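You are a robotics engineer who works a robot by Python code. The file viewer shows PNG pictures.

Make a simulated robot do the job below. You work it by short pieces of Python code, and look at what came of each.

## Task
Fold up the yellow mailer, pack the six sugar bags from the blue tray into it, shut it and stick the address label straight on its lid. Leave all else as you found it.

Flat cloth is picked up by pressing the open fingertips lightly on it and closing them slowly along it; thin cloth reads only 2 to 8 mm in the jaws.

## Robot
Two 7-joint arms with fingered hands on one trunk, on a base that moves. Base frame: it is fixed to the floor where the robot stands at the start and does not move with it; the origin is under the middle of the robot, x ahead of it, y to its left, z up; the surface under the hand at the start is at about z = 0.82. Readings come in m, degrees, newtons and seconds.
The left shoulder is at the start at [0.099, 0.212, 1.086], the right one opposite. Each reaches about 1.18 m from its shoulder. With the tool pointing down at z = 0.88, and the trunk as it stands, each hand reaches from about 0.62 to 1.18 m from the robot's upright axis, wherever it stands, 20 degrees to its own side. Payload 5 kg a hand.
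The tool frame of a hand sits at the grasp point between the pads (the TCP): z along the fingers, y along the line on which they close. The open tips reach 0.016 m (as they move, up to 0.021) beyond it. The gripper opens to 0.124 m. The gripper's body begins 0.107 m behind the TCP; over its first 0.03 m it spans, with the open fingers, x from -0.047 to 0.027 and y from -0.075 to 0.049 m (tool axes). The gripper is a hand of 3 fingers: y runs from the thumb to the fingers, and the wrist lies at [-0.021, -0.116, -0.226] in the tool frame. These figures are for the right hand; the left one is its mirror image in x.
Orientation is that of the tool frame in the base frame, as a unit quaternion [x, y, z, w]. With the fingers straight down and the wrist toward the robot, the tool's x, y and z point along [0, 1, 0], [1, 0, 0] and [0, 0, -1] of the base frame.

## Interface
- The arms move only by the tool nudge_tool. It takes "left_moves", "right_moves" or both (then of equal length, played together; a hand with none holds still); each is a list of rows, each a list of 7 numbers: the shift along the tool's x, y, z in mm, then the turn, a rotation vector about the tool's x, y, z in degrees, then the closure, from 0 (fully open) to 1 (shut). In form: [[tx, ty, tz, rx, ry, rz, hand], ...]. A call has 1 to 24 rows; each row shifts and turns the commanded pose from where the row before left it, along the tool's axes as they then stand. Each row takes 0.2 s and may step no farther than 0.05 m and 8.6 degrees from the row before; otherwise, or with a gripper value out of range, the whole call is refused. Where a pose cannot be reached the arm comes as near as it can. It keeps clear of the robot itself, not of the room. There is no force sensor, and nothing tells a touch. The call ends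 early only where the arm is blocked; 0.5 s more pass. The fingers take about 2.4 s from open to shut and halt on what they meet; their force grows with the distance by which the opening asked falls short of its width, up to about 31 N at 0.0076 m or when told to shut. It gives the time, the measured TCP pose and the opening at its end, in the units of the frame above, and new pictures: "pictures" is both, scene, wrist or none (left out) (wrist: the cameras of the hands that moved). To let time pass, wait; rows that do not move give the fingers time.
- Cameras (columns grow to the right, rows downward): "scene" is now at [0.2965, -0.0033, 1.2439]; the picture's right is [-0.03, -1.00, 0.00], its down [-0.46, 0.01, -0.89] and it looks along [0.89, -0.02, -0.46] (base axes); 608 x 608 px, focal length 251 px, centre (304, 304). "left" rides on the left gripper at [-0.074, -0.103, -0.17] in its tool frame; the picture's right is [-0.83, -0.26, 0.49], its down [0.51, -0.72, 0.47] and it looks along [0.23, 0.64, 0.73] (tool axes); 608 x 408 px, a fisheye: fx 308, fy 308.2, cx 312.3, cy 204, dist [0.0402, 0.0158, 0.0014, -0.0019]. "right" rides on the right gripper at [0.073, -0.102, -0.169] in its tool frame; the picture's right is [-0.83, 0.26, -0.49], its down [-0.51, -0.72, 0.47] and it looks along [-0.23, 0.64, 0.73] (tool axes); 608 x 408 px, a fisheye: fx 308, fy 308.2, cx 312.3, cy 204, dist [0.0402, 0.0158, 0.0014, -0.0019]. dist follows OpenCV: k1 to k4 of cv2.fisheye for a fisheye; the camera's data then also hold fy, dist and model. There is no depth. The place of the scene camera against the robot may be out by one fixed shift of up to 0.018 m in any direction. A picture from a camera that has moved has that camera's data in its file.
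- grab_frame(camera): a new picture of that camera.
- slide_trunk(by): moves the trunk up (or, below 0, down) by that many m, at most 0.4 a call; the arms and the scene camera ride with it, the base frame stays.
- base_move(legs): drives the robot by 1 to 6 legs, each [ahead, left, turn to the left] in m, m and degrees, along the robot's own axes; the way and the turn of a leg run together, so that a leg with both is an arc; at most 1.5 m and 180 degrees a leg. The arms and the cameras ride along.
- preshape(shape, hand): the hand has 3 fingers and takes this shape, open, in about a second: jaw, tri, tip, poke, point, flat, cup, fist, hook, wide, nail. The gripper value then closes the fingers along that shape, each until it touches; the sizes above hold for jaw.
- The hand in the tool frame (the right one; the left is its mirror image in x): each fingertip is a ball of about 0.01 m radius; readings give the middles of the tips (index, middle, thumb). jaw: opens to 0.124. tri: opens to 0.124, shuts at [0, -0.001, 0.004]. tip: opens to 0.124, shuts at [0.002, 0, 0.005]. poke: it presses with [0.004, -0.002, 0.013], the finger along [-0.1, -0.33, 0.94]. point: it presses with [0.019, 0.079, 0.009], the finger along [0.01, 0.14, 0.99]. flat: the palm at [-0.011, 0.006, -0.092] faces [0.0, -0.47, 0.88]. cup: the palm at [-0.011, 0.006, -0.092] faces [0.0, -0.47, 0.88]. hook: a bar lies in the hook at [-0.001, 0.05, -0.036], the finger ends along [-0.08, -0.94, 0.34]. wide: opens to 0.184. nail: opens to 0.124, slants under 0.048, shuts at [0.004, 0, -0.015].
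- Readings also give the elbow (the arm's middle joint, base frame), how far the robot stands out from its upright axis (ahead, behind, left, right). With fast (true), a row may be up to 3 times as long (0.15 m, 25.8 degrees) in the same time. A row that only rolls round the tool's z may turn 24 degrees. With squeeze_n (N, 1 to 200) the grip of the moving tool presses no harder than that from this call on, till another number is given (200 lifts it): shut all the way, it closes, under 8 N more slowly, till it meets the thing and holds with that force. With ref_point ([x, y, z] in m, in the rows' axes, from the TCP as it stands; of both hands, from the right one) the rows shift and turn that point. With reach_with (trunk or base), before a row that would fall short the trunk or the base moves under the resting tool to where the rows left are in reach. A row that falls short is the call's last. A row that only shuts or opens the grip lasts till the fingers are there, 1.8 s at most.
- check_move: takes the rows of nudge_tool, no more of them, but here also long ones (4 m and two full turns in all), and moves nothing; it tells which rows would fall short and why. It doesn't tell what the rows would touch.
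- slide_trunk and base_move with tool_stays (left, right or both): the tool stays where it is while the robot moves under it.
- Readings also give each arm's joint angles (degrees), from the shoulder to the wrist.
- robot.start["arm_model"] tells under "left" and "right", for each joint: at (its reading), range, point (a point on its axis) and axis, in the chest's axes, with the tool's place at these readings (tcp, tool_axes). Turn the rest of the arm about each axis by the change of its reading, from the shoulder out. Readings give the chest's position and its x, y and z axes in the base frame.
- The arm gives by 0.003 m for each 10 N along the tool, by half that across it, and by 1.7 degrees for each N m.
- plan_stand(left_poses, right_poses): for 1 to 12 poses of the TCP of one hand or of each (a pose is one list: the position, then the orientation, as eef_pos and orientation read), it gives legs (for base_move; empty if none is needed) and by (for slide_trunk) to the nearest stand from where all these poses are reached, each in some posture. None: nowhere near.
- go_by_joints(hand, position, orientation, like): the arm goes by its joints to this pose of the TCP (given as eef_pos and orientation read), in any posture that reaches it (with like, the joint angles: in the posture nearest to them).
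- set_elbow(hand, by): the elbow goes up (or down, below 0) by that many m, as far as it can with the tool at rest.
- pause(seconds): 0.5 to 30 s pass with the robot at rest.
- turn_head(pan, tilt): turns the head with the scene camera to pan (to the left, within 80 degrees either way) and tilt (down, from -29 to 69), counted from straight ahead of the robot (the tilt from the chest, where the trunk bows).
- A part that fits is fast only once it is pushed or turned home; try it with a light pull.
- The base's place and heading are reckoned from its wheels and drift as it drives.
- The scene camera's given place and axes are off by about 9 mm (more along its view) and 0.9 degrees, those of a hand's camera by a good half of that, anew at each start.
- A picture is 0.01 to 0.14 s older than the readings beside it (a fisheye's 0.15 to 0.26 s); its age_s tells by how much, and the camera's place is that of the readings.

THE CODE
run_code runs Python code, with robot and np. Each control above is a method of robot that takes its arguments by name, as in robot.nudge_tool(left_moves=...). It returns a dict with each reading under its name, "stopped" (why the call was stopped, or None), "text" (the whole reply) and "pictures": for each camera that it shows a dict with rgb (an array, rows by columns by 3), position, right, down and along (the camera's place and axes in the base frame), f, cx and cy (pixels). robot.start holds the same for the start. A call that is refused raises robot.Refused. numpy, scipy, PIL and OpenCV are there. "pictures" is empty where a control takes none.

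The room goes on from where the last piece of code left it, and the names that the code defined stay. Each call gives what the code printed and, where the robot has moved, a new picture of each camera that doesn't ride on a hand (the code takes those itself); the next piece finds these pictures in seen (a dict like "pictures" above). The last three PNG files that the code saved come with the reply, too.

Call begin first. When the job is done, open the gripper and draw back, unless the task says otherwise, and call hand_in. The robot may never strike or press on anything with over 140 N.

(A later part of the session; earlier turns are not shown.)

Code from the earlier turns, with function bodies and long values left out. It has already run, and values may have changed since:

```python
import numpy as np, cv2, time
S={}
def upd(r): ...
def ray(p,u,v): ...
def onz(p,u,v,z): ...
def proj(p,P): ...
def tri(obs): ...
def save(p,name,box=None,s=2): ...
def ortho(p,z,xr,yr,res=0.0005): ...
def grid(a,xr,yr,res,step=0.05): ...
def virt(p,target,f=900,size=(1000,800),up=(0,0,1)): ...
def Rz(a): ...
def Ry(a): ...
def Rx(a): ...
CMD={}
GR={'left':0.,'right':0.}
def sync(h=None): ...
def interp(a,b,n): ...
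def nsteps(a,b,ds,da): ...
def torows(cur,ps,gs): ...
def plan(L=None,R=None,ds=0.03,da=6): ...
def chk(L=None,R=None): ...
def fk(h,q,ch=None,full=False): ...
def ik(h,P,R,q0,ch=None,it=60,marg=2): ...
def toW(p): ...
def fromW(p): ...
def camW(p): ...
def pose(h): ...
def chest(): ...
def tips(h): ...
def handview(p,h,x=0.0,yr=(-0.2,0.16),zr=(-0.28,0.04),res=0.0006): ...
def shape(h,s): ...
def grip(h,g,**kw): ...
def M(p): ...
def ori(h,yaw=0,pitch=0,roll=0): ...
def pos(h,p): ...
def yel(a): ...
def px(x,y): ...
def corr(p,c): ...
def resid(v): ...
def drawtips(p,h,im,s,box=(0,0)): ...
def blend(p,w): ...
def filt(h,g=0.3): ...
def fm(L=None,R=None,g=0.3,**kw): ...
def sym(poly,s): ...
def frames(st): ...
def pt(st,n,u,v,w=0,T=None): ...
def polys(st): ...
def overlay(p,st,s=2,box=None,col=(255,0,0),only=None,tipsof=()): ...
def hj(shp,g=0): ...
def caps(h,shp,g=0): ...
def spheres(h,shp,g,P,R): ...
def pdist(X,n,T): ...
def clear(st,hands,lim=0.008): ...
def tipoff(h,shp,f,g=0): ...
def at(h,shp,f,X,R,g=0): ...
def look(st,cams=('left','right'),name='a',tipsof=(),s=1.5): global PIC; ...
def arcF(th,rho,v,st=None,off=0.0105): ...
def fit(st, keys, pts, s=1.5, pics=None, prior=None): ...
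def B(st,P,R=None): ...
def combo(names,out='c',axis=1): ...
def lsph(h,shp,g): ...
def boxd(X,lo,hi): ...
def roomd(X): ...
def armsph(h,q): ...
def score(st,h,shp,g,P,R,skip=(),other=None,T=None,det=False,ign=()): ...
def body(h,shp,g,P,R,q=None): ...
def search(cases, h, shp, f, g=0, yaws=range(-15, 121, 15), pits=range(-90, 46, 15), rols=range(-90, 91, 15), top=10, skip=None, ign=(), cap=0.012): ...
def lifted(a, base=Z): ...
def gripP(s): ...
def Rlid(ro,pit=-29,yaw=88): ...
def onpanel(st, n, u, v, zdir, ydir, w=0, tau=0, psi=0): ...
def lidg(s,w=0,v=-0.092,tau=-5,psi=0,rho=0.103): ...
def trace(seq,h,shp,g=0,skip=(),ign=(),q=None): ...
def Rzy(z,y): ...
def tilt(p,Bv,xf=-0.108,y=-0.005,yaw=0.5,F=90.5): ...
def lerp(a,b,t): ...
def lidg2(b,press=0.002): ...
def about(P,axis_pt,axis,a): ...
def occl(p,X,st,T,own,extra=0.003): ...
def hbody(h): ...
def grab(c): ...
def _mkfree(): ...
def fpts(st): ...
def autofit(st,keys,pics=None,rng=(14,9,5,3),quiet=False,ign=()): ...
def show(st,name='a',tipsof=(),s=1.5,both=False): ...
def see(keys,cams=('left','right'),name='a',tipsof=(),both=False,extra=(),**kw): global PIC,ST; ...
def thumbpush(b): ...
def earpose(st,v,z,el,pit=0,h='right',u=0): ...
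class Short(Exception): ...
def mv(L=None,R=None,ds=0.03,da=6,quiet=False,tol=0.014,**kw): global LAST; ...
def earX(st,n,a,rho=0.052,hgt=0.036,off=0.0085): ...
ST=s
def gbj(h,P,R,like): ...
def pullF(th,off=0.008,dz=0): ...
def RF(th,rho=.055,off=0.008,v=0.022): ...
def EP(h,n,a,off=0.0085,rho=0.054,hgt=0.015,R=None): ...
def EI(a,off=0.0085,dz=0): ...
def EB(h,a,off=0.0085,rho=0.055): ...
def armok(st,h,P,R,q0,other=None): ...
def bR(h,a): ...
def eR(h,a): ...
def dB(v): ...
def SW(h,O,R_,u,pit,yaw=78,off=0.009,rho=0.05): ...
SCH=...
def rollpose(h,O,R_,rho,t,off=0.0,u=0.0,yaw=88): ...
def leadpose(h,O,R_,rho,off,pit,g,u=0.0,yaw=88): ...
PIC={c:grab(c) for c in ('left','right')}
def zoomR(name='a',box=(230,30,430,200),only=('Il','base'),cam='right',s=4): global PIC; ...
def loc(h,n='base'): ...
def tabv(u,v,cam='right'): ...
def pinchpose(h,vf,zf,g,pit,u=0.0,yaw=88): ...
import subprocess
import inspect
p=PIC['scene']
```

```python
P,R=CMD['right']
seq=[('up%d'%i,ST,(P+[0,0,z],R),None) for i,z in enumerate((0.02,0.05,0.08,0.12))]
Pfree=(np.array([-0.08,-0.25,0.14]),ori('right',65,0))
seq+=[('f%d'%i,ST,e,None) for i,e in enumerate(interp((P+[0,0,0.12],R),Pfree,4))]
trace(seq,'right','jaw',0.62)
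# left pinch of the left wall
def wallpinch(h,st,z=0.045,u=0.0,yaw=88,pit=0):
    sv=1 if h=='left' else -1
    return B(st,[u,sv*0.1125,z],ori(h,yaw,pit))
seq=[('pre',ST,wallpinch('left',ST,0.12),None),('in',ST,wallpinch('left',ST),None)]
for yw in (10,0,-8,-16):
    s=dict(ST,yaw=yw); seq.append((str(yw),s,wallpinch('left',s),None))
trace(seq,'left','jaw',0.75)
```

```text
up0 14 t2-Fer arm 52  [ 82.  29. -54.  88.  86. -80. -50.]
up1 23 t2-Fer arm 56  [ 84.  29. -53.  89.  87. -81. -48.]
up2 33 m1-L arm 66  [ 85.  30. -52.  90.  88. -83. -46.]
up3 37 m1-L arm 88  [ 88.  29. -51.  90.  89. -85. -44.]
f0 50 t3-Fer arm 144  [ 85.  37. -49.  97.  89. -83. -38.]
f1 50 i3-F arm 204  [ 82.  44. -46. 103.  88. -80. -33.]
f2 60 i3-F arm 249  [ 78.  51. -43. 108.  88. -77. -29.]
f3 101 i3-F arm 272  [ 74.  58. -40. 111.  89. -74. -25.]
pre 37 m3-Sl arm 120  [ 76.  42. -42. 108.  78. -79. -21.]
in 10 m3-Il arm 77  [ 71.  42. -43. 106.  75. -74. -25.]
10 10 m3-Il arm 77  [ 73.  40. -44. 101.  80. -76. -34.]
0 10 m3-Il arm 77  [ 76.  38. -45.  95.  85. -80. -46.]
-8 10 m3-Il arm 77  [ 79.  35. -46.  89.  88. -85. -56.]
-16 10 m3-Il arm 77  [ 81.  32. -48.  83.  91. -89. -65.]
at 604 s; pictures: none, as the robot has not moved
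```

```python
P,R=CMD['right']
mv(R=[(P+[0,0,0.012],R)],ds=0.004)
fm(R=[(P+[0,0,0.12],R),Pfree],ds=0.02)
fm(L=[wallpinch('left',ST,0.11)+(0.72,)],ds=0.02)
see(['x','y','yaw','F','B','L','Fer','Ber','Wr','Wl','T','Or'],('left','right'),'a',extra=('scene',),both=True)
```

```text
right [-0.0016 -0.0358  0.0233] err [-0.1 -0.7  0.3] [-0.1 -0.1  0. ] w 0.0468 q [81, 29, -54, 88, 85, -79, -50]
right [-0.0805 -0.2496  0.1426] err [-0.5  0.4  2.6] [-0.1 -0.1  0.1] w 0.0467 q [74, 58, -39, 112, 89, -74, -25]
left [-0.046   0.1089  0.1097] err [ 0.8  1.8 -0.3] [ 0.1 -0.1  0.4] w 0.0341 q [75, 42, -42, 108, 77, -79, -21]
{'x': -0.015, 'y': 0.0028, 'yaw': 16.5, 'F': 89.9, 'B': 86.5, 'L': -1.1, 'Fer': 86.5, 'Ber': 88.8, 'Wr': 1.3, 'Wl': -2.5, 'T': 3.8, 'Or': 1.7} n 743 med px 0.47 weak: []
at 611 s; pictures: scene, a.png
```

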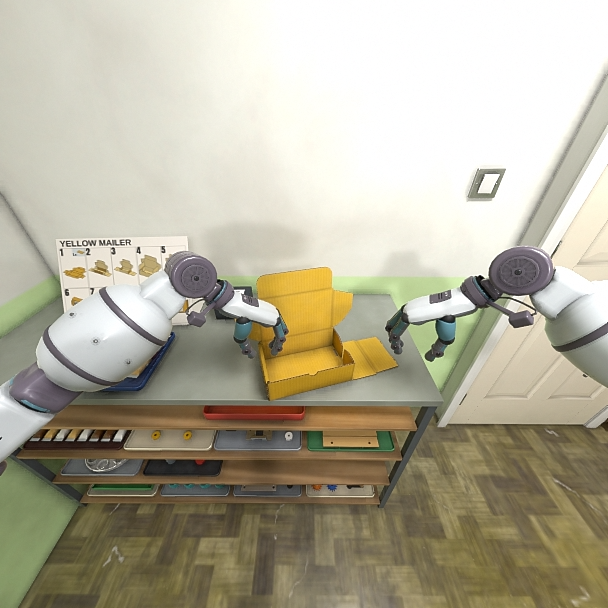

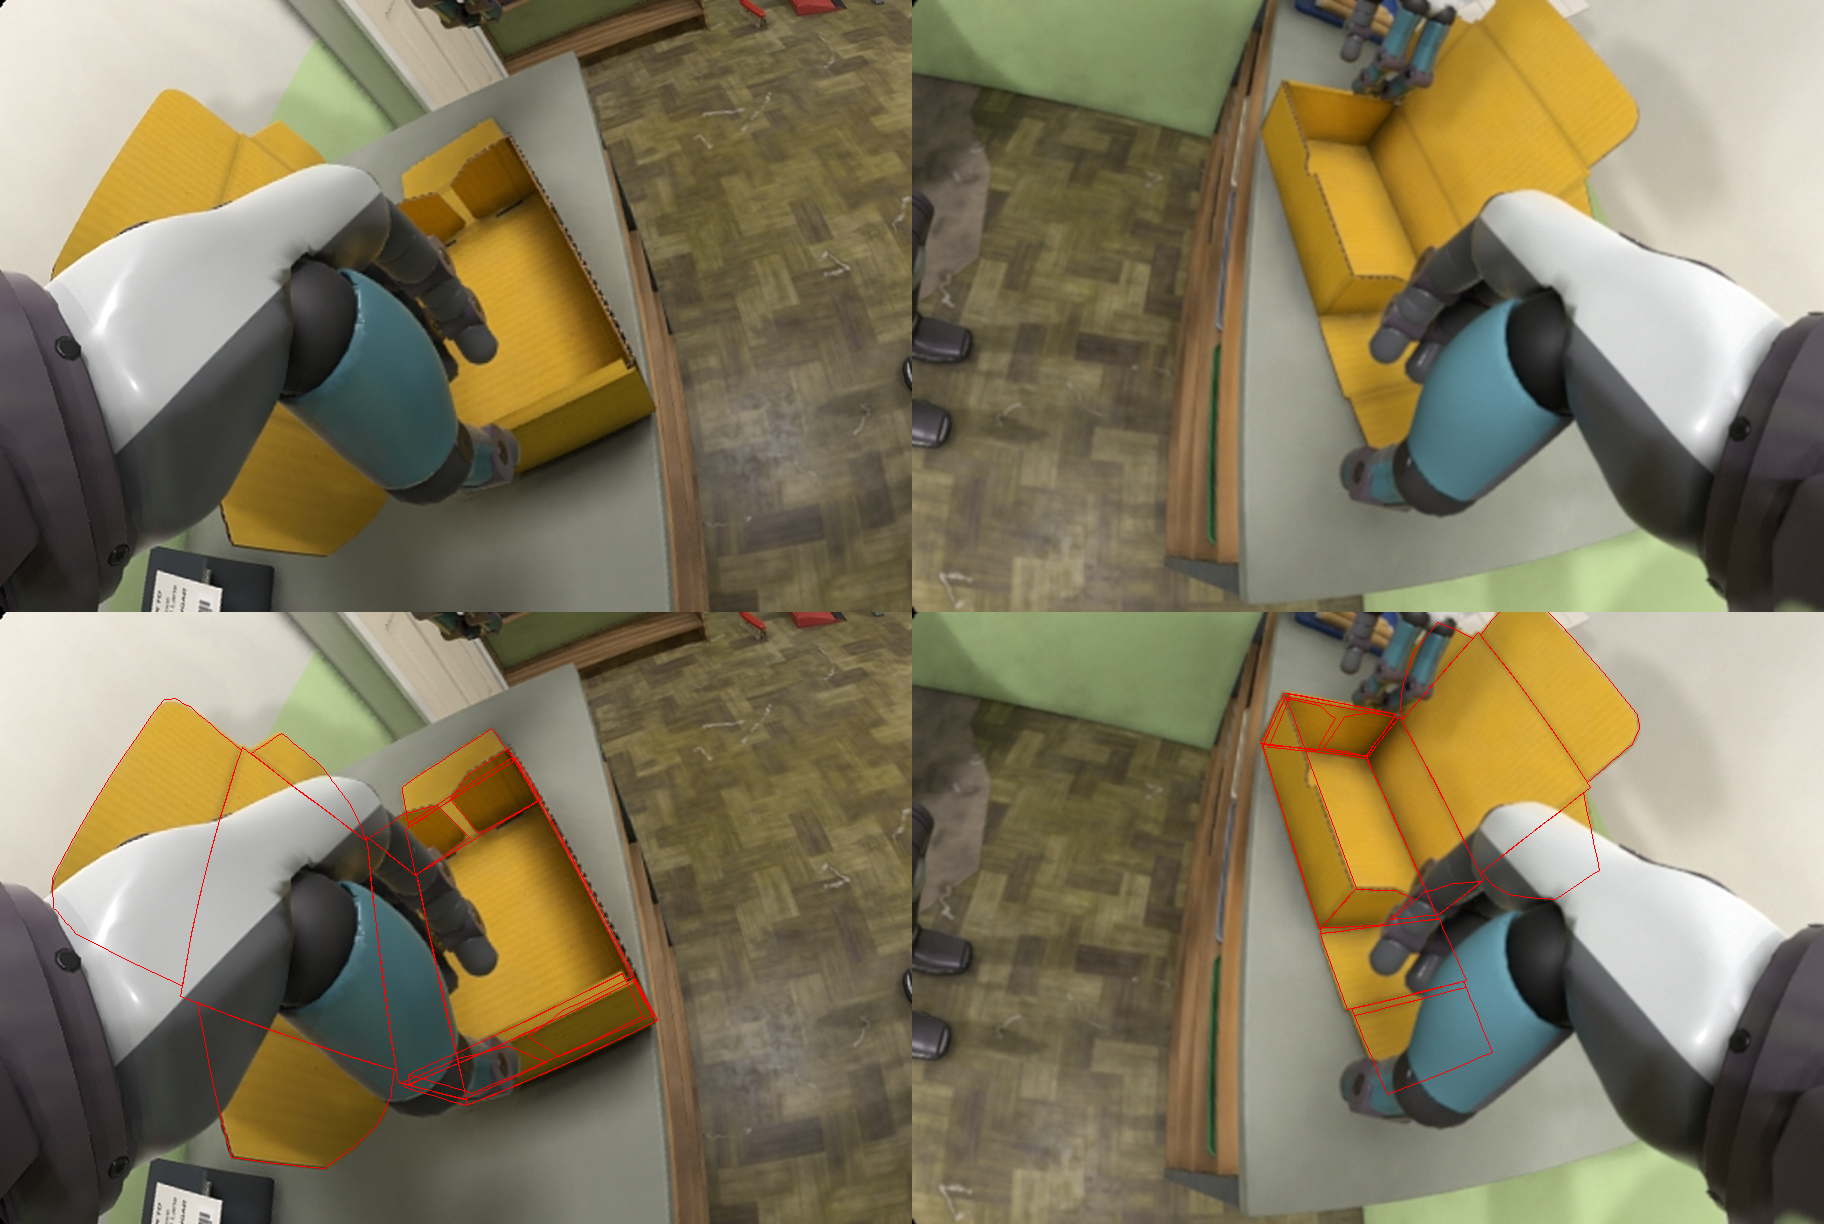

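```python
ST['Or']=0
fm(L=[wallpinch('left',ST,0.085),wallpinch('left',ST,0.045)],ds=0.012)
grip('left',1,squeeze_n=15); GR['left']=1
print(S['left_width'])
path=[]
for yw in np.linspace(ST['yaw'],-16,7)[1:]:
    s=dict(ST,yaw=yw); P,R=wallpinch('left',s); path.append((P+[0,0,0.001],R))
mv(L=path,ds=0.008,da=2.5)
ST['yaw']=-16
see(['x','y','yaw','F','B','L','Fer','Ber','Wr','Wl','T'],('left','right'),'a',extra=('scene',),both=True)
```

```text
left [-0.0467  0.1096  0.0444] err [ 0.2 -1.1 -0.6] [ 0.1 -0.1  0. ] w 0.0341 q [71, 42, -44, 106, 75, -74, -25]
0.0024
left [0.0174 0.1091 0.0459] err [ 1.4 -1.8 -0.1] [ 0.   0.2 -0.2] w 0.0024 q [81, 32, -47, 83, 90, -90, -64]
{'x': -0.0141, 'y': 0.0029, 'yaw': -16.3, 'F': 89.4, 'B': 88.5, 'L': -2.5, 'Fer': 89.9, 'Ber': 90.3, 'Wr': -0.3, 'Wl': 0.7, 'T': -2.2} n 874 med px 0.50 weak: []
at 619 s; pictures: scene, a.png
```

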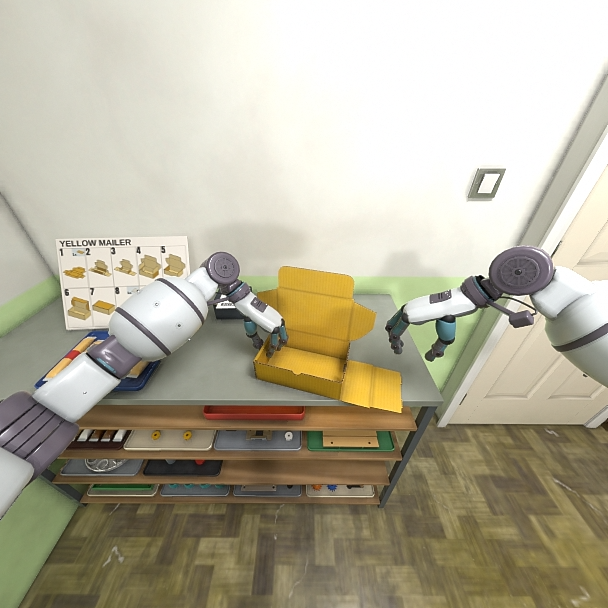

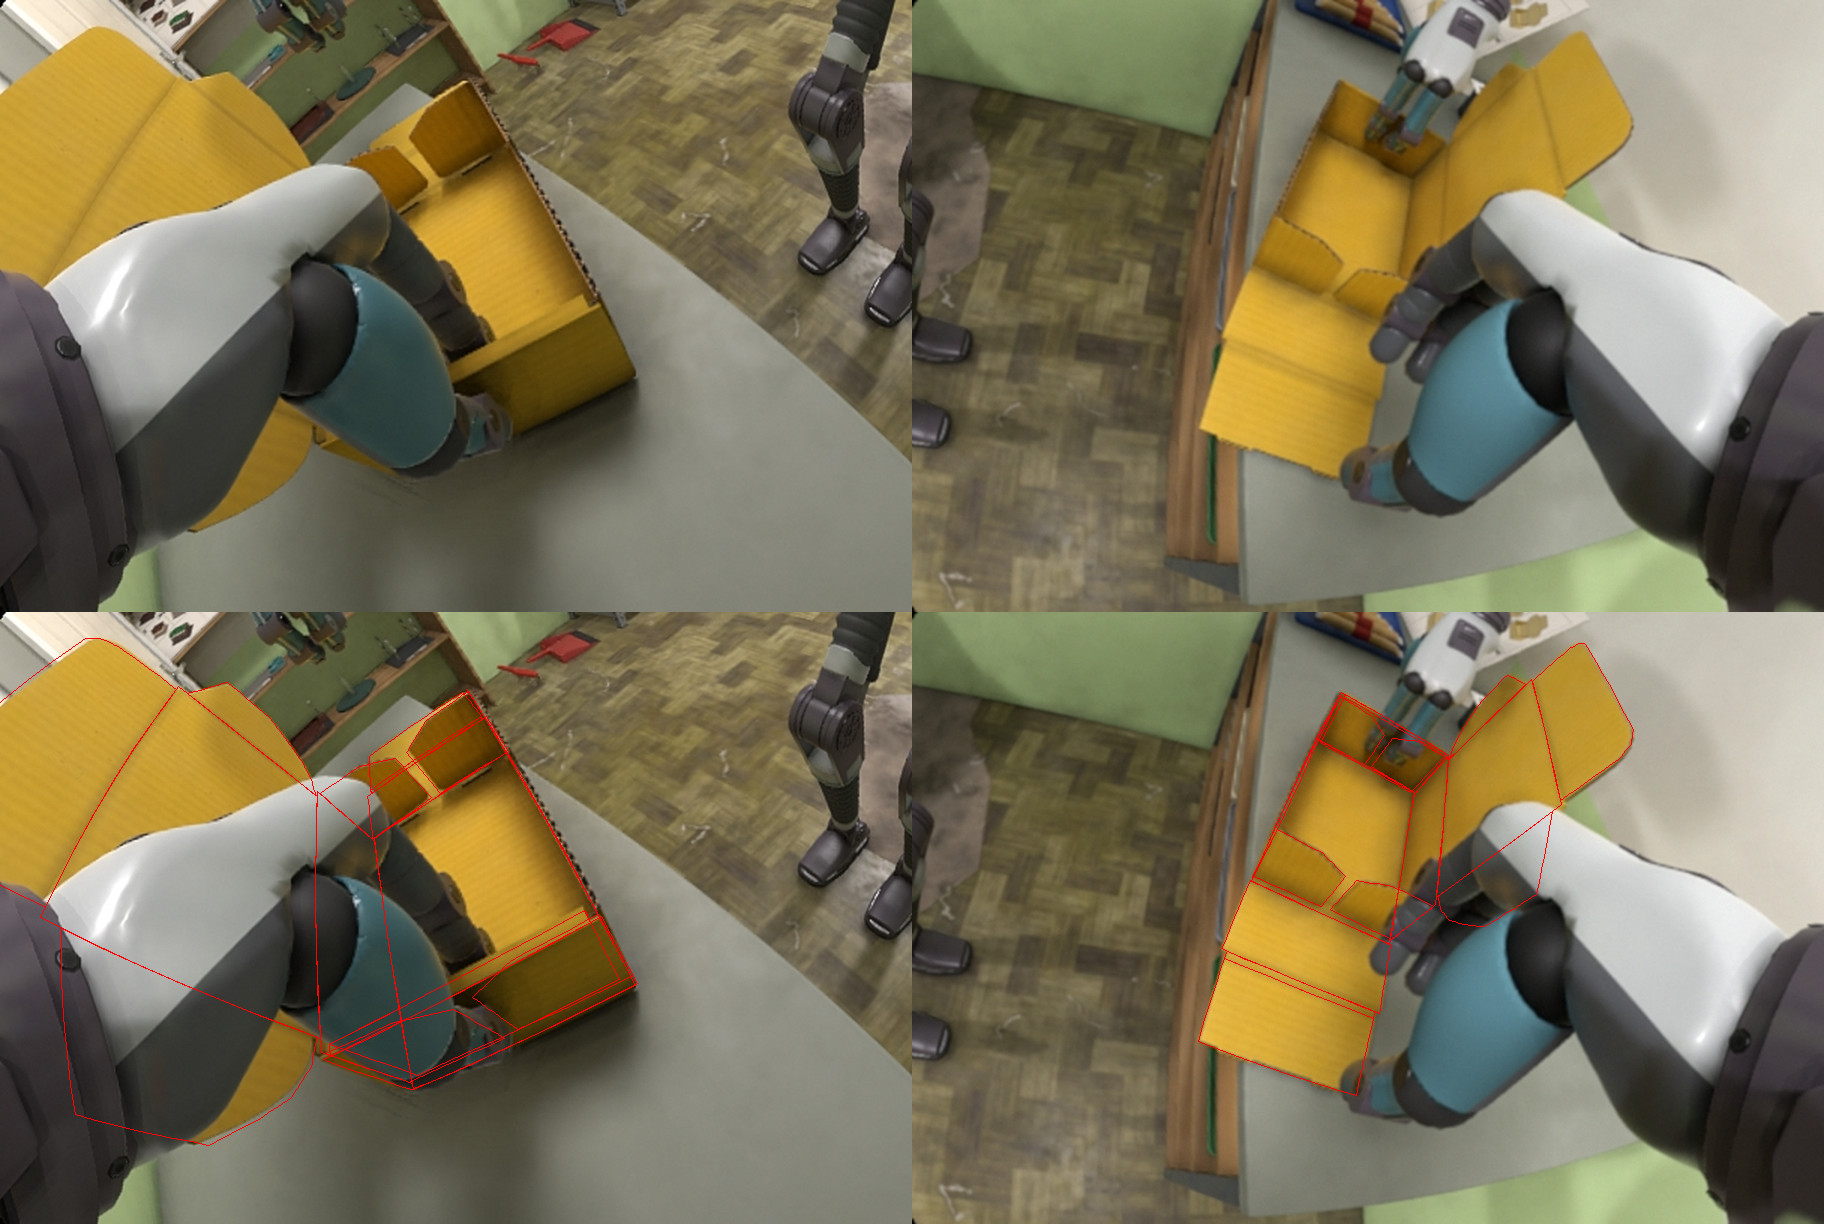

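```python
print(loc('left'), S['left_fingertips'])
zoomR('a',box=(260,30,400,150),only=('Il','base','F'),s=6)
grip('left',0.72)
fm(L=[wallpinch('left',ST,0.12)],ds=0.015)
zoomR('b',box=(260,30,400,150),only=('Il','base','F'),s=6)
combo('ab',axis=0)
```

```text
[[-0.0087  0.1011  0.0382]
 [ 0.0172  0.1005  0.0415]
 [-0.0001  0.1268  0.0412]] [[-0.0094, 0.0094, 0.0067], [0.0164, 0.0109, 0.0033], [0.0001, -0.016, 0.0037]]
left [0.0179 0.1092 0.1185] err [ 0.4 -1.7 -1.5] [0.  0.2 0.1] w 0.034 q [86, 33, -46, 85, 93, -93, -60]
at 622 s; pictures: scene, c.png
```

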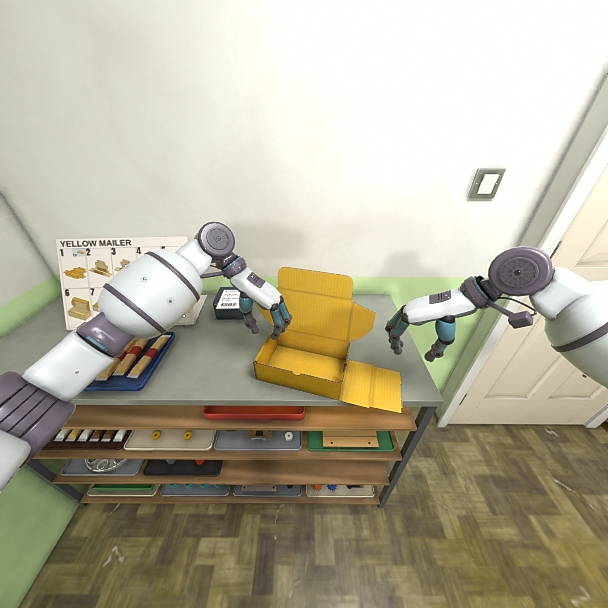

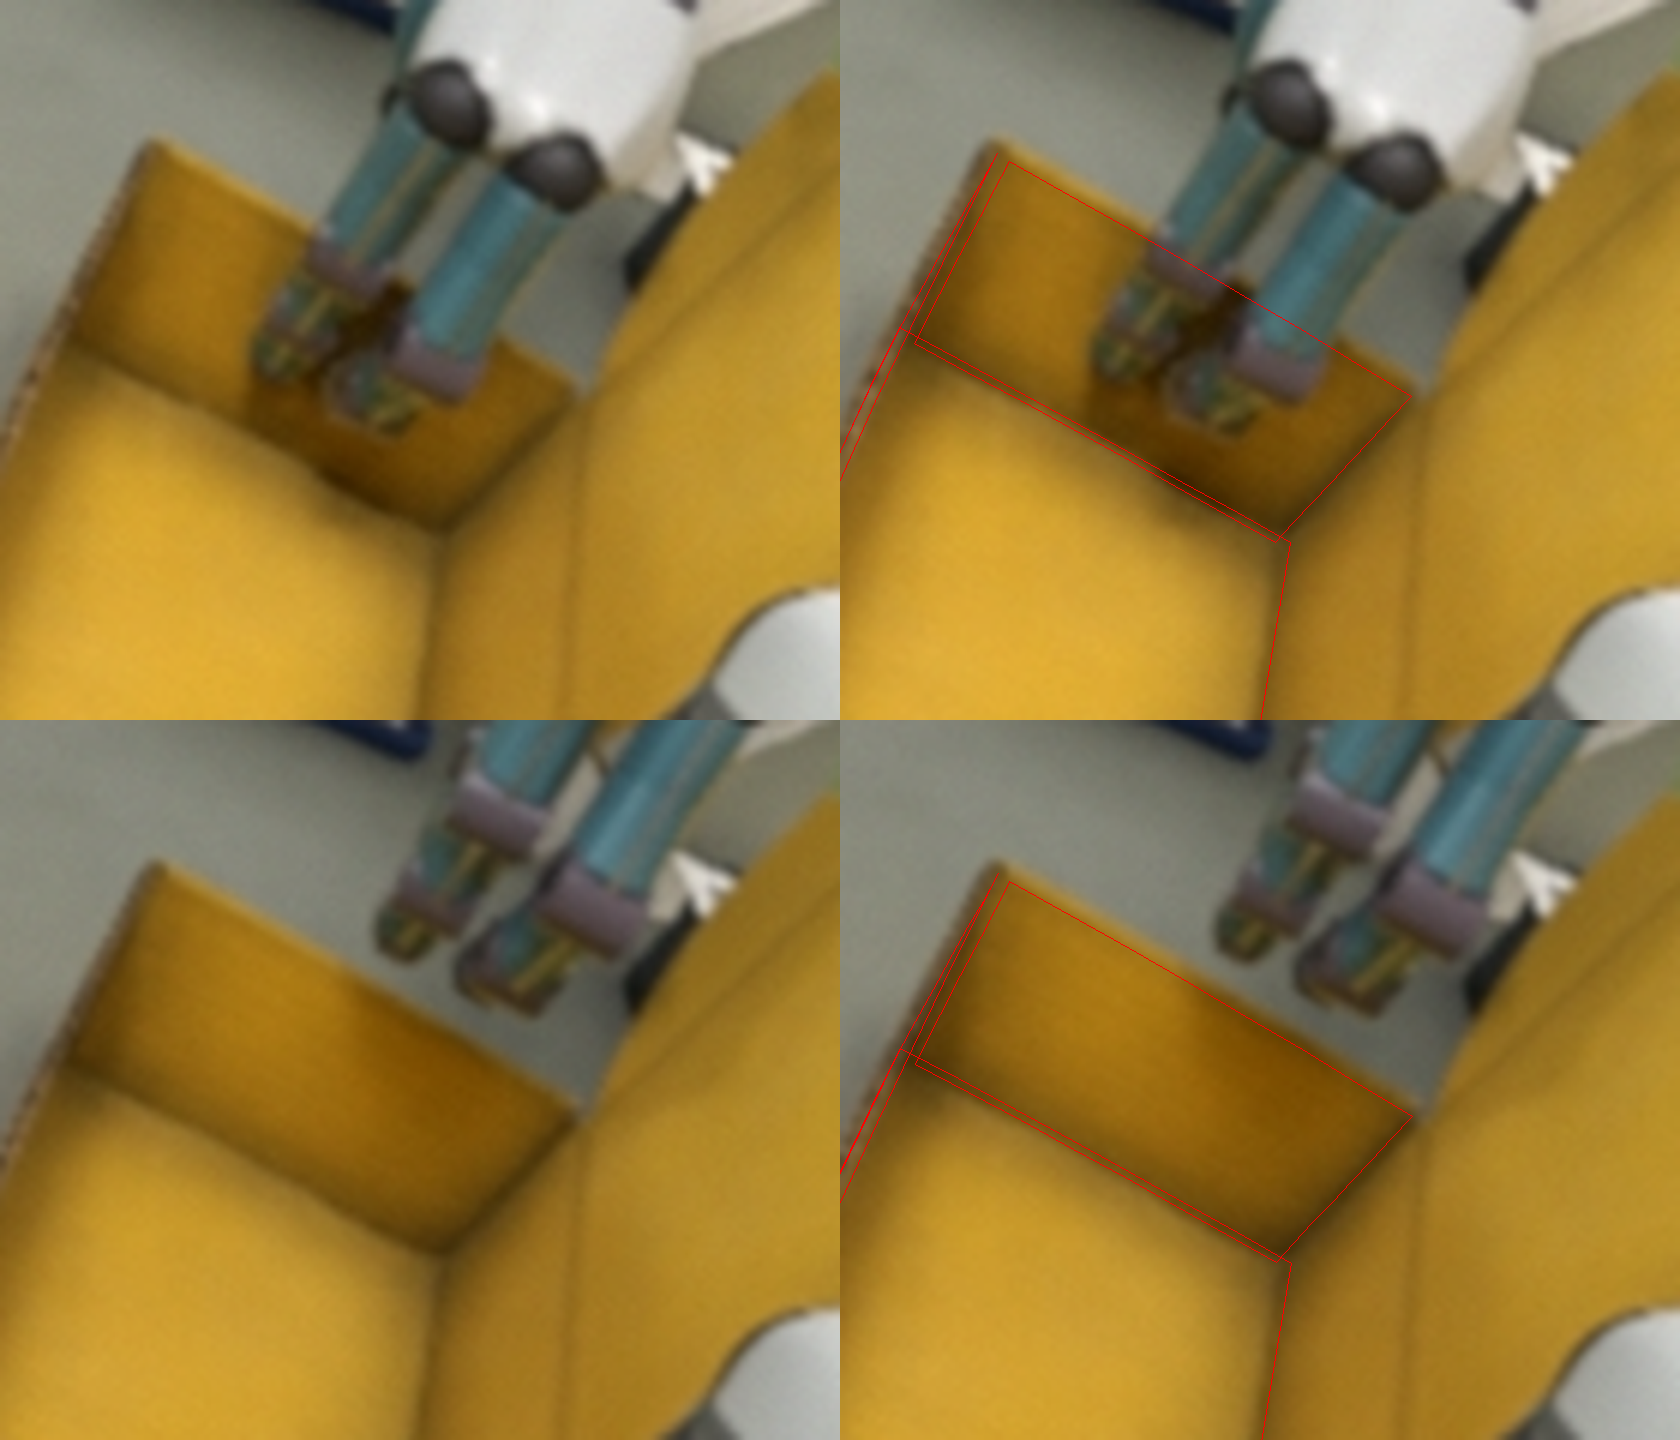

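```python
HOLD=lambda z: B(ST,[0.002,0.041,z],ori('left',78,-0.4))
seq=[('z%.3f'%z,ST,HOLD(z),None) for z in (0.12,0.08,0.05,0.02)]
trace(seq,'left','jaw',0.62)
oth=body('left','jaw',0.62,*HOLD(0.016))
s0,(P0,R0)=SW('right',*SCH[0])
print(P0,pt(s0,'Ir',-0.048,-0.2434,-0.013))
seq=[('ap0',ST,(P0+[-0.035,-0.045,0.09],R0),oth),('ap1',ST,(P0+[-0.035,-0.045,0.0],R0),oth),('ap2',ST,(P0+[-0.012,-0.015,0.0],R0),oth)]
for a in SCH+[(86,128,0.005,28,88)]:
    s,e=SW('right',*a); seq.append((str(a[:2]),s,e,oth))
trace(seq,'right','flat',0,skip=('m3',))
```

```text
z0.120 36 m1-L arm 84  [ 84.  31. -47.  92.  87. -86. -45.]
z0.080 21 t3-Il arm 66  [ 82.  31. -48.  91.  86. -84. -47.]
z0.050 9 t2-Il arm 57  [ 80.  30. -48.  90.  85. -82. -49.]
z0.020 3 t1-Il arm 50  [ 78.  30. -49.  89.  84. -81. -51.]
[-0.1903 -0.2812 -0.1109] [-0.1285 -0.2172 -0.012 ]
ap0 81 i3-Ir arm 227  [  -4.   72.    0.  115.  157.  -31. -107.]
ap1 42 m3-Ir arm 214  [   7.   65.  -13.  105.  154.  -34. -112.]
ap2 10 m2-Ir arm 179  [  14.   64.  -19.  106.  151.  -31. -108.]
(0, 0) 0 m2-Ir arm 161  [  17.   63.  -22.  106.  149.  -30. -106.]
(10, 0) -0 m2-Ir arm 161  [  17.   65.  -21.  108.  150.  -28. -105.]
(22, 0) 1 i3-Ir arm 145  [ 25.  69. -26. 108. 148. -30. -99.]
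(40, 0) 3 i3-Ir arm 135  [ 41.  71. -36. 107. 140. -35. -86.]
(65, 0) 7 i3-Ir arm 151  [ 56.  70. -45. 108. 127. -41. -71.]
(90, 0) 10 i3-Ir arm 175  [ 67.  66. -51. 109. 116. -45. -57.]
(90, 30) 10 i3-Ir arm 195  [ 77.  63. -57. 111. 102. -51. -40.]
(90, 60) 9 i3-Ir arm 167  [ 86.  58. -62. 111.  91. -62. -28.]
(90, 90) 6 i3-Ir arm 145  [ 91.  53. -66. 110.  85. -72. -21.]
(88, 112) 5 i3-Ir arm 120  [ 95.  49. -69. 108.  82. -81. -17.]
(86, 128) 4 i3-Ir arm 99  [ 98.  46. -72. 107.  80. -89. -14.]
at 622 s; pictures: none, as the robot has not moved
```

```python
print(subprocess.run("ls -la /workdir/runs/* | tail -15; cd /workdir/runs/*; for f in $(ls | sort -V | tail -22 | head -14); do echo '#####' $f; cat $f | head -60; done",shell=True,capture_output=True,text=True).stdout[-15000:])
```

```text
Traceback (most recent call last):
  File "code110", line 1, in <module>
    print(subprocess.run("ls -la /workdir/runs/* | tail -15; cd /workdir/runs/*; for f in $(ls | sort -V | tail -22 | head -14); do echo '#####' $f; cat $f | head -60; done",shell=True,capture_output=True,text=True).stdout[-15000:])
          ~~~~~~~~~~~~~~^^^^^^^^^^^^^^^^^^^^^^^^^^^^^^^^^^^^^^^^^^^^^^^^^^^^^^^^^^^^^^^^^^^^^^^^^^^^^^^^^^^^^^^^^^^^^^^^^^^^^^^^^^^^^^^^^^^^^^^^^^^^^^^^^^^^^^^^^^^^^^^^^^^^^^^^^^^^^^^^^^^^^^^^^^^^^^^^^^^^^^^^^^^^^^^
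UnicodeDecodeError: 'utf-8' codec can't decode byte 0x89 in position 824: invalid start byte
at 622 s; pictures: none, as the robot has not moved
```

```python
for v,g,pit in ((0.041,0.62,-0.4),(0.038,0.62,-0.4),(0.04,0.68,-0.4),(0.039,0.66,-0.4)):
    H=B(ST,[0.002,v,0.016],ori('left',78,pit)); out=[]
    for O,R_ in ((90,60),(90,90),(88,112),(86,128),(90,150)):
        s=dict(ST,Or=O,Rr=R_); out.append((R_,[c for c in clear(s,{'left':('jaw',g,*H)},0.02) if 'Ir' in c or ('Il' in c and R_==60)]))
    print(v,g,out)
```

```text
0.041 0.62 [(60, ['l.t1-Il 1']), (90, []), (112, []), (128, []), (150, [])]
0.038 0.62 [(60, ['l.t1-Il 4']), (90, ['l.m1-Ir 19']), (112, []), (128, []), (150, [])]
0.04 0.68 [(60, ['l.t1-Il 4']), (90, []), (112, []), (128, []), (150, [])]
0.039 0.66 [(60, ['l.t1-Il 5']), (90, []), (112, []), (128, []), (150, [])]
at 622 s; pictures: none, as the robot has not moved
```

```python
HOLD=lambda z: B(ST,[0.002,0.039,z],ori('left',78,-0.4))
fm(L=[HOLD(0.12)+(0.66,),HOLD(0.06),HOLD(0.024)],ds=0.015)
see(['x','y','yaw','F','B','L','Fer','Ber'],('left','right'),'a',extra=('scene',))
mv(L=[HOLD(0.0105)],ds=0.004)
print(loc('left'))
grip('right',0); shape('right','flat')
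s0,(P0,R0)=SW('right',*SCH[0])
chk(R=[(P0+[-0.035,-0.045,0.2],R0),(P0+[-0.035,-0.045,0.09],R0),(P0+[-0.035,-0.045,0.0],R0),(P0,R0)])
print(pose('right'),S['right_joint angles'])
a=CMD['right']; b=(P0+[-0.035,-0.045,0.12],R0)
trace([(str(i),ST,e,None) for i,e in enumerate(interp(a,b,6))],'right','flat')
```

```text
left [-0.0006  0.0385  0.0223] err [ 0.7 -1.3 -1.7] [ 0.1  0.  -0.1] w 0.0413 q [78, 30, -49, 89, 84, -81, -51]
{'x': -0.0146, 'y': 0.004, 'yaw': -16.1, 'F': 89.6, 'B': 86.1, 'L': 0.6, 'Fer': 88.7, 'Ber': 90.2} n 816 med px 0.51 weak: []
left [-0.0022  0.0393  0.0169] err [-0.3 -1.6  6.4] [ 0.2 -0.4 -0.3] w 0.0419 q [78, 30, -49, 88, 83, -81, -51]
[[ 0.0001  0.0055  0.0108]
 [ 0.0245  0.0101  0.0113]
 [-0.0046  0.0691  0.0135]]
every row is in reach
right fingertips at the last pose, as now bent (base frame): [[0.677, -0.275, 0.797], [0.711, -0.275, 0.807], [0.615, -0.309, 0.794]]
(array([-0.0799, -0.2492,  0.1416]), Rotation.from_matrix(array([[-0.9072,  0.4208,  0.0013],
                            [ 0.4208,  0.9072, -0.0025],
                            [-0.0023, -0.0017, -1.    ]]))) [73.9, 58.3, -39.3, 111.4, 88.8, -74.2, -25.1]
0 44 m3-Wr arm 263  [ 64.  64. -35. 115.  92. -63. -29.]
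1 63 m3-Wr arm 254  [ 54.  71. -31. 118.  98. -51. -35.]
2 89 m3-Wr arm 233  [ 42.  77. -27. 119. 108. -38. -46.]
3 119 m3-Ir arm 223  [ 25.  81. -19. 120. 128. -28. -67.]
4 108 m3-Ir arm 224  [  2.  81.  -2. 119. 151. -25. -93.]
5 102 m3-Ir arm 237  [  -8.   73.    7.  117.  156.  -31. -103.]
at 629 s; pictures: scene, a.png
```

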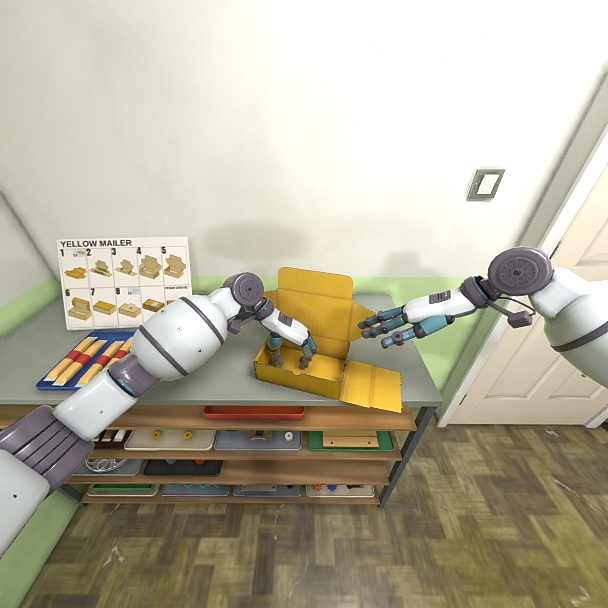

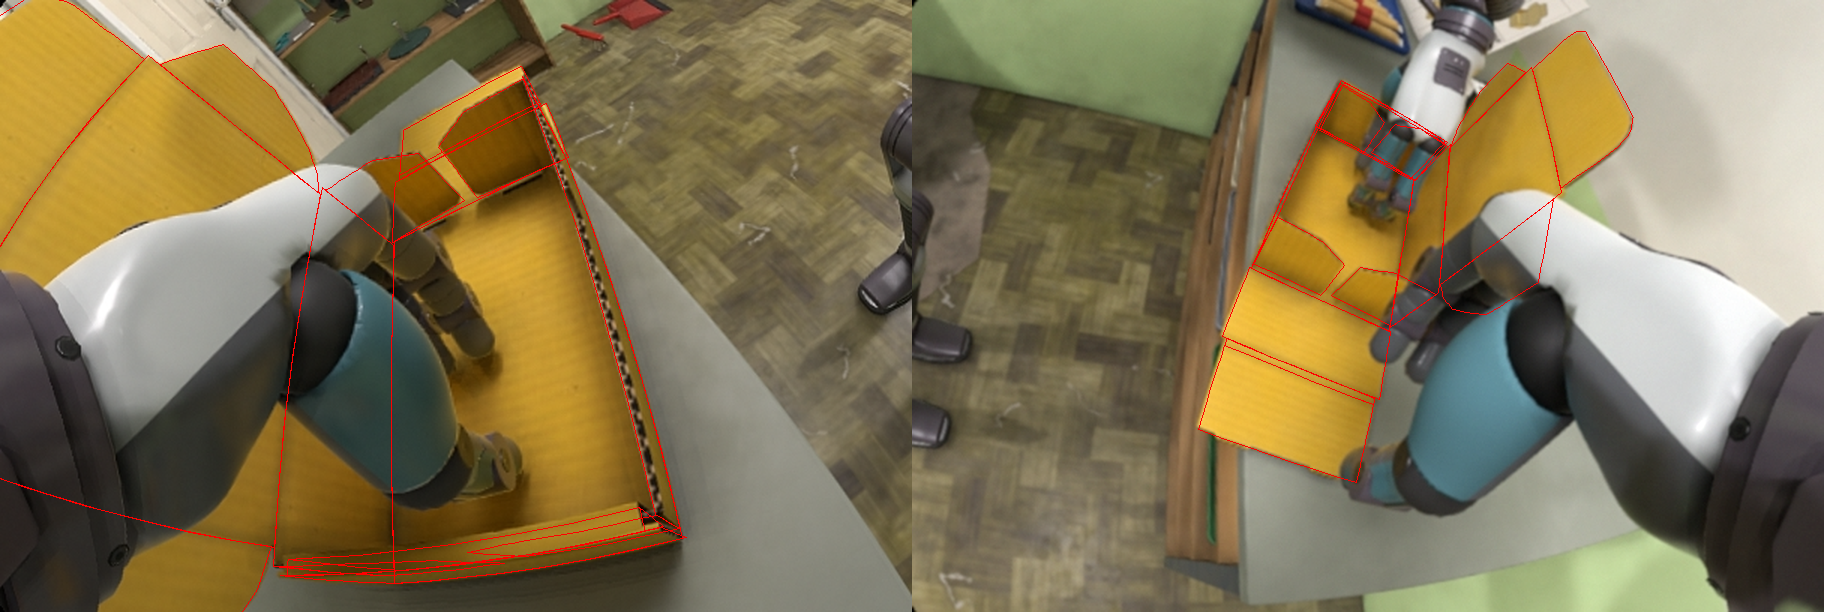

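```python
s0,(P0,R0)=SW('right',*SCH[0])
fm(R=[(P0+[-0.035,-0.045,0.12],R0)],ds=0.03)
fm(R=[(P0+[-0.035,-0.045,0.0],R0)],ds=0.02)
fm(R=[(P0+[-0.012,-0.015,-0.001],R0)],ds=0.01)
print(tips('right'))
see([],('left','right','scene'),'a',tipsof=('right',),both=False); show(ST,'a',('right',),s=1.0,both=True)
```

```text
right [-0.2258 -0.3267  0.0086] err [-1.  -1.  -0.5] [-0.2 -0.2 -0.2] w 0.0001 q [-11, 76, 7, 117, 164, -29, -110]
right [-0.2247 -0.3264 -0.1113] err [ 0.1 -0.7 -0.4] [-0.1  0.   0. ] w 0.0001 q [5, 57, -5, 105, 139, -39, -100]
right [-0.2013 -0.295  -0.11  ] err [0.5 0.7 1.9] [-0.3  0.1  0. ] w 0.0001 q [10, 57, -10, 106, 136, -36, -97]
[[-0.1727 -0.2237 -0.0187]
 [-0.14   -0.2298 -0.0109]
 [-0.2332 -0.2512 -0.0231]]
at 635 s; pictures: scene, a.png
```

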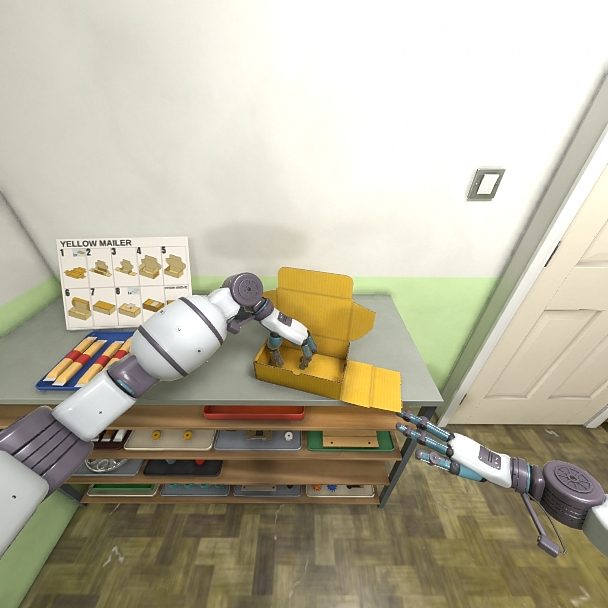

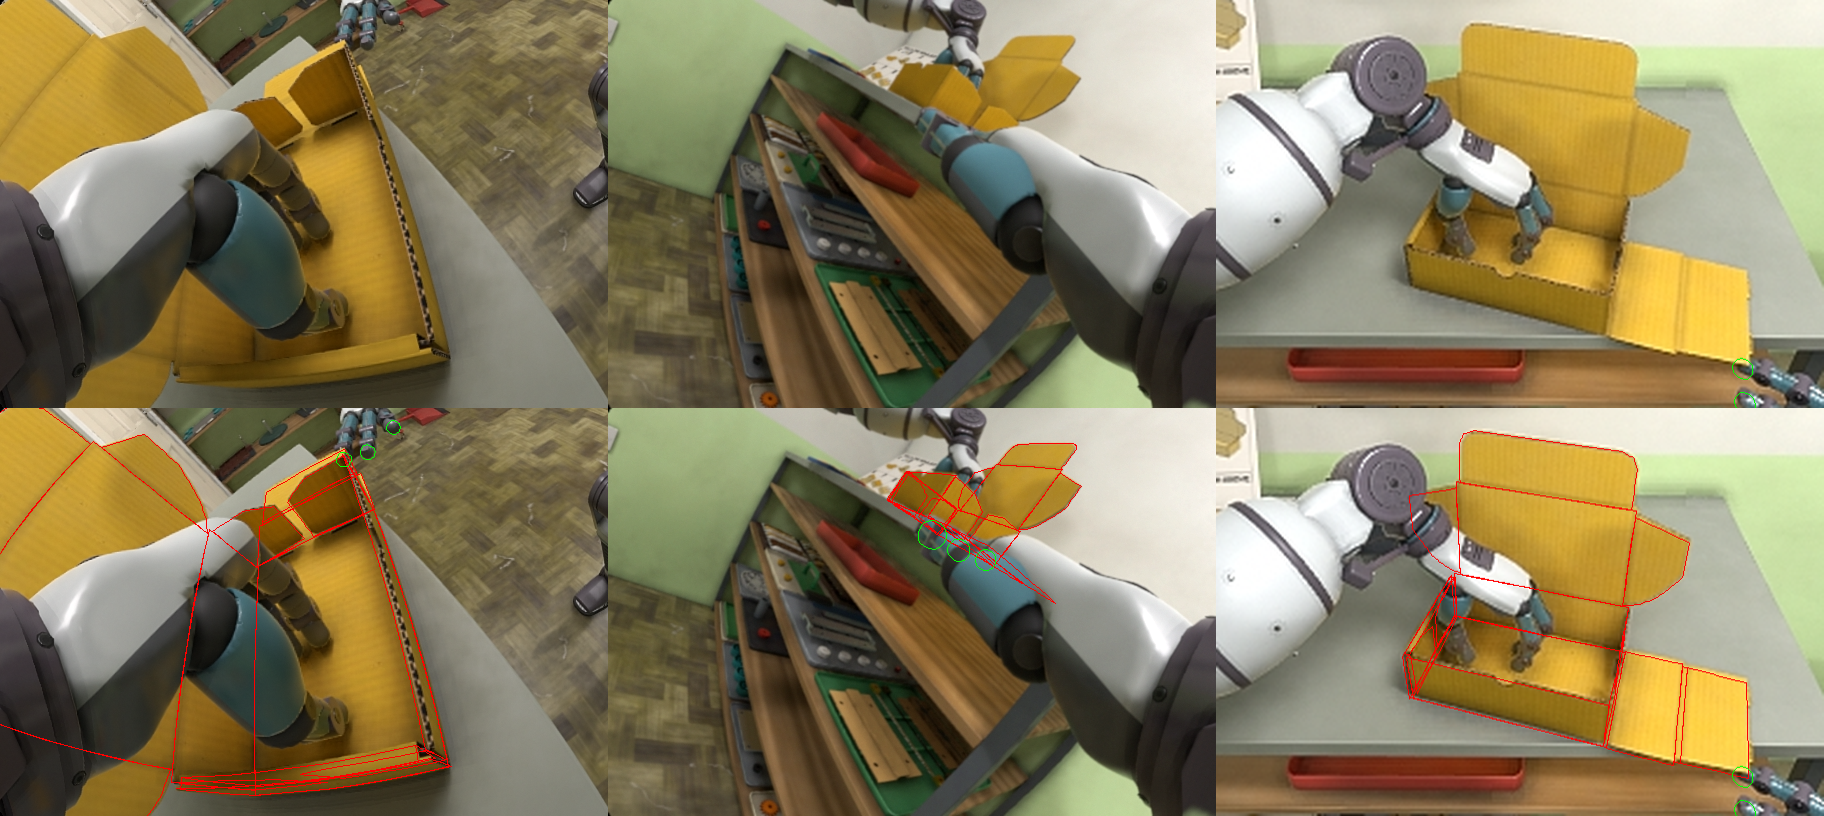

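```python
mv(R=[(P0+[-0.012,-0.015,-0.004],R0),(P0+[0,0,-0.003],R0)],ds=0.008)
mv(R=[SW('right',*a)[1] for a in SCH[1:4]],ds=0.012,da=3)
ST['Or']=40; ST['Rr']=0
see(['x','y','yaw','Or','Rr'],('left','right','scene'),'a'); show(ST,'a',('right',),s=1.0,both=True)
```

```text
right [-0.1895 -0.2812 -0.1152] err [ 0.3 -0.5 -1.3] [ 0.3 -0.   0.2] w 0.0001 q [14, 56, -13, 105, 135, -35, -96]
right [-0.1381 -0.2874 -0.0129] err [-1.5 -1.   0.2] [ 0.2 -0.1  0.2] w 0.0001 q [32, 65, -23, 107, 129, -40, -79]
{'x': -0.0154, 'y': 0.0043, 'yaw': -15.9, 'Or': 38.3, 'Rr': 10.8} n 648 med px 0.48 weak: []
at 639 s; pictures: scene, a.png
```

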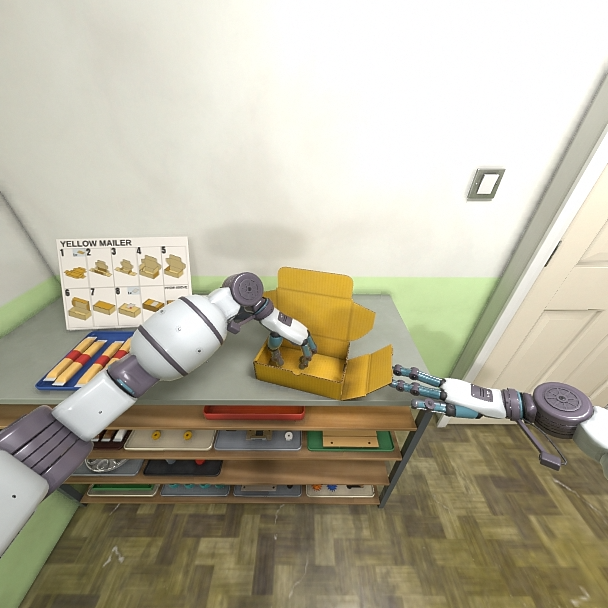

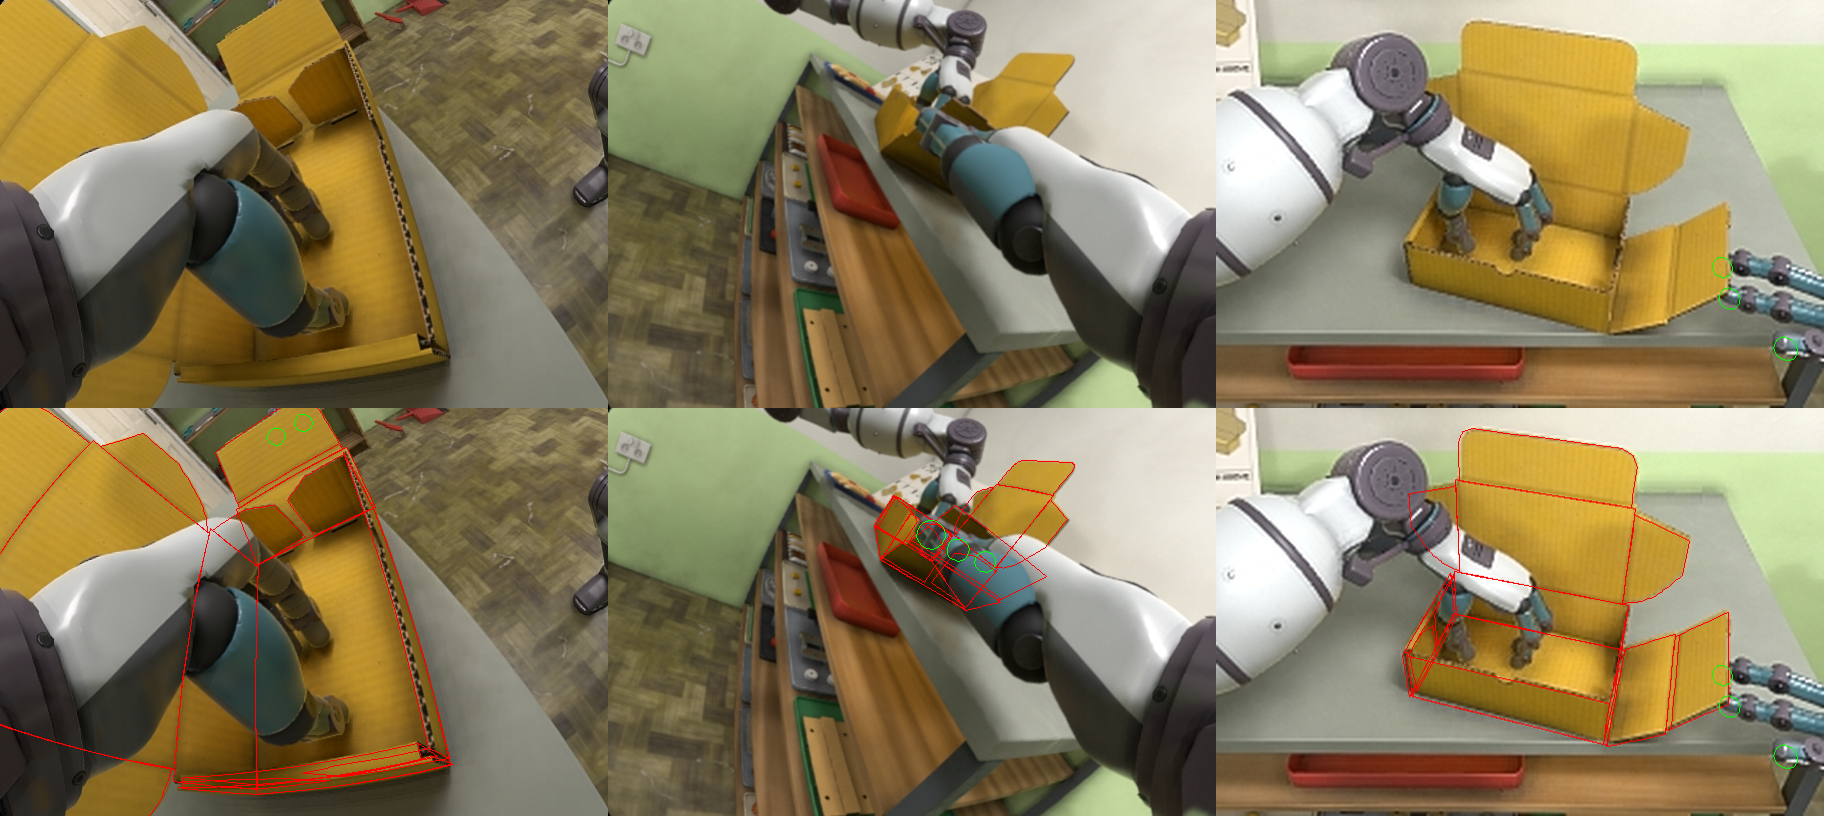

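```python
mv(R=[SW('right',*a)[1] for a in SCH[4:7]],ds=0.012,da=3)
ST['Or']=88; ST['Rr']=32
see(['x','y','yaw','Or','Rr','B','L','F'],('left','right','scene'),'a'); show(ST,'a',('right',),s=1.0,both=True)
```

```text
right [-0.0898 -0.2029  0.075 ] err [-0.8 -1.  -0.7] [ 0.4 -0.1  0. ] w 0.0001 q [68, 59, -44, 110, 98, -58, -40]
{'x': -0.0156, 'y': 0.0039, 'yaw': -15.9, 'Or': 90.6, 'Rr': 29.5, 'B': 86.9, 'L': -1.0, 'F': 89.7} n 598 med px 0.49 weak: []
at 642 s; pictures: scene, a.png
```

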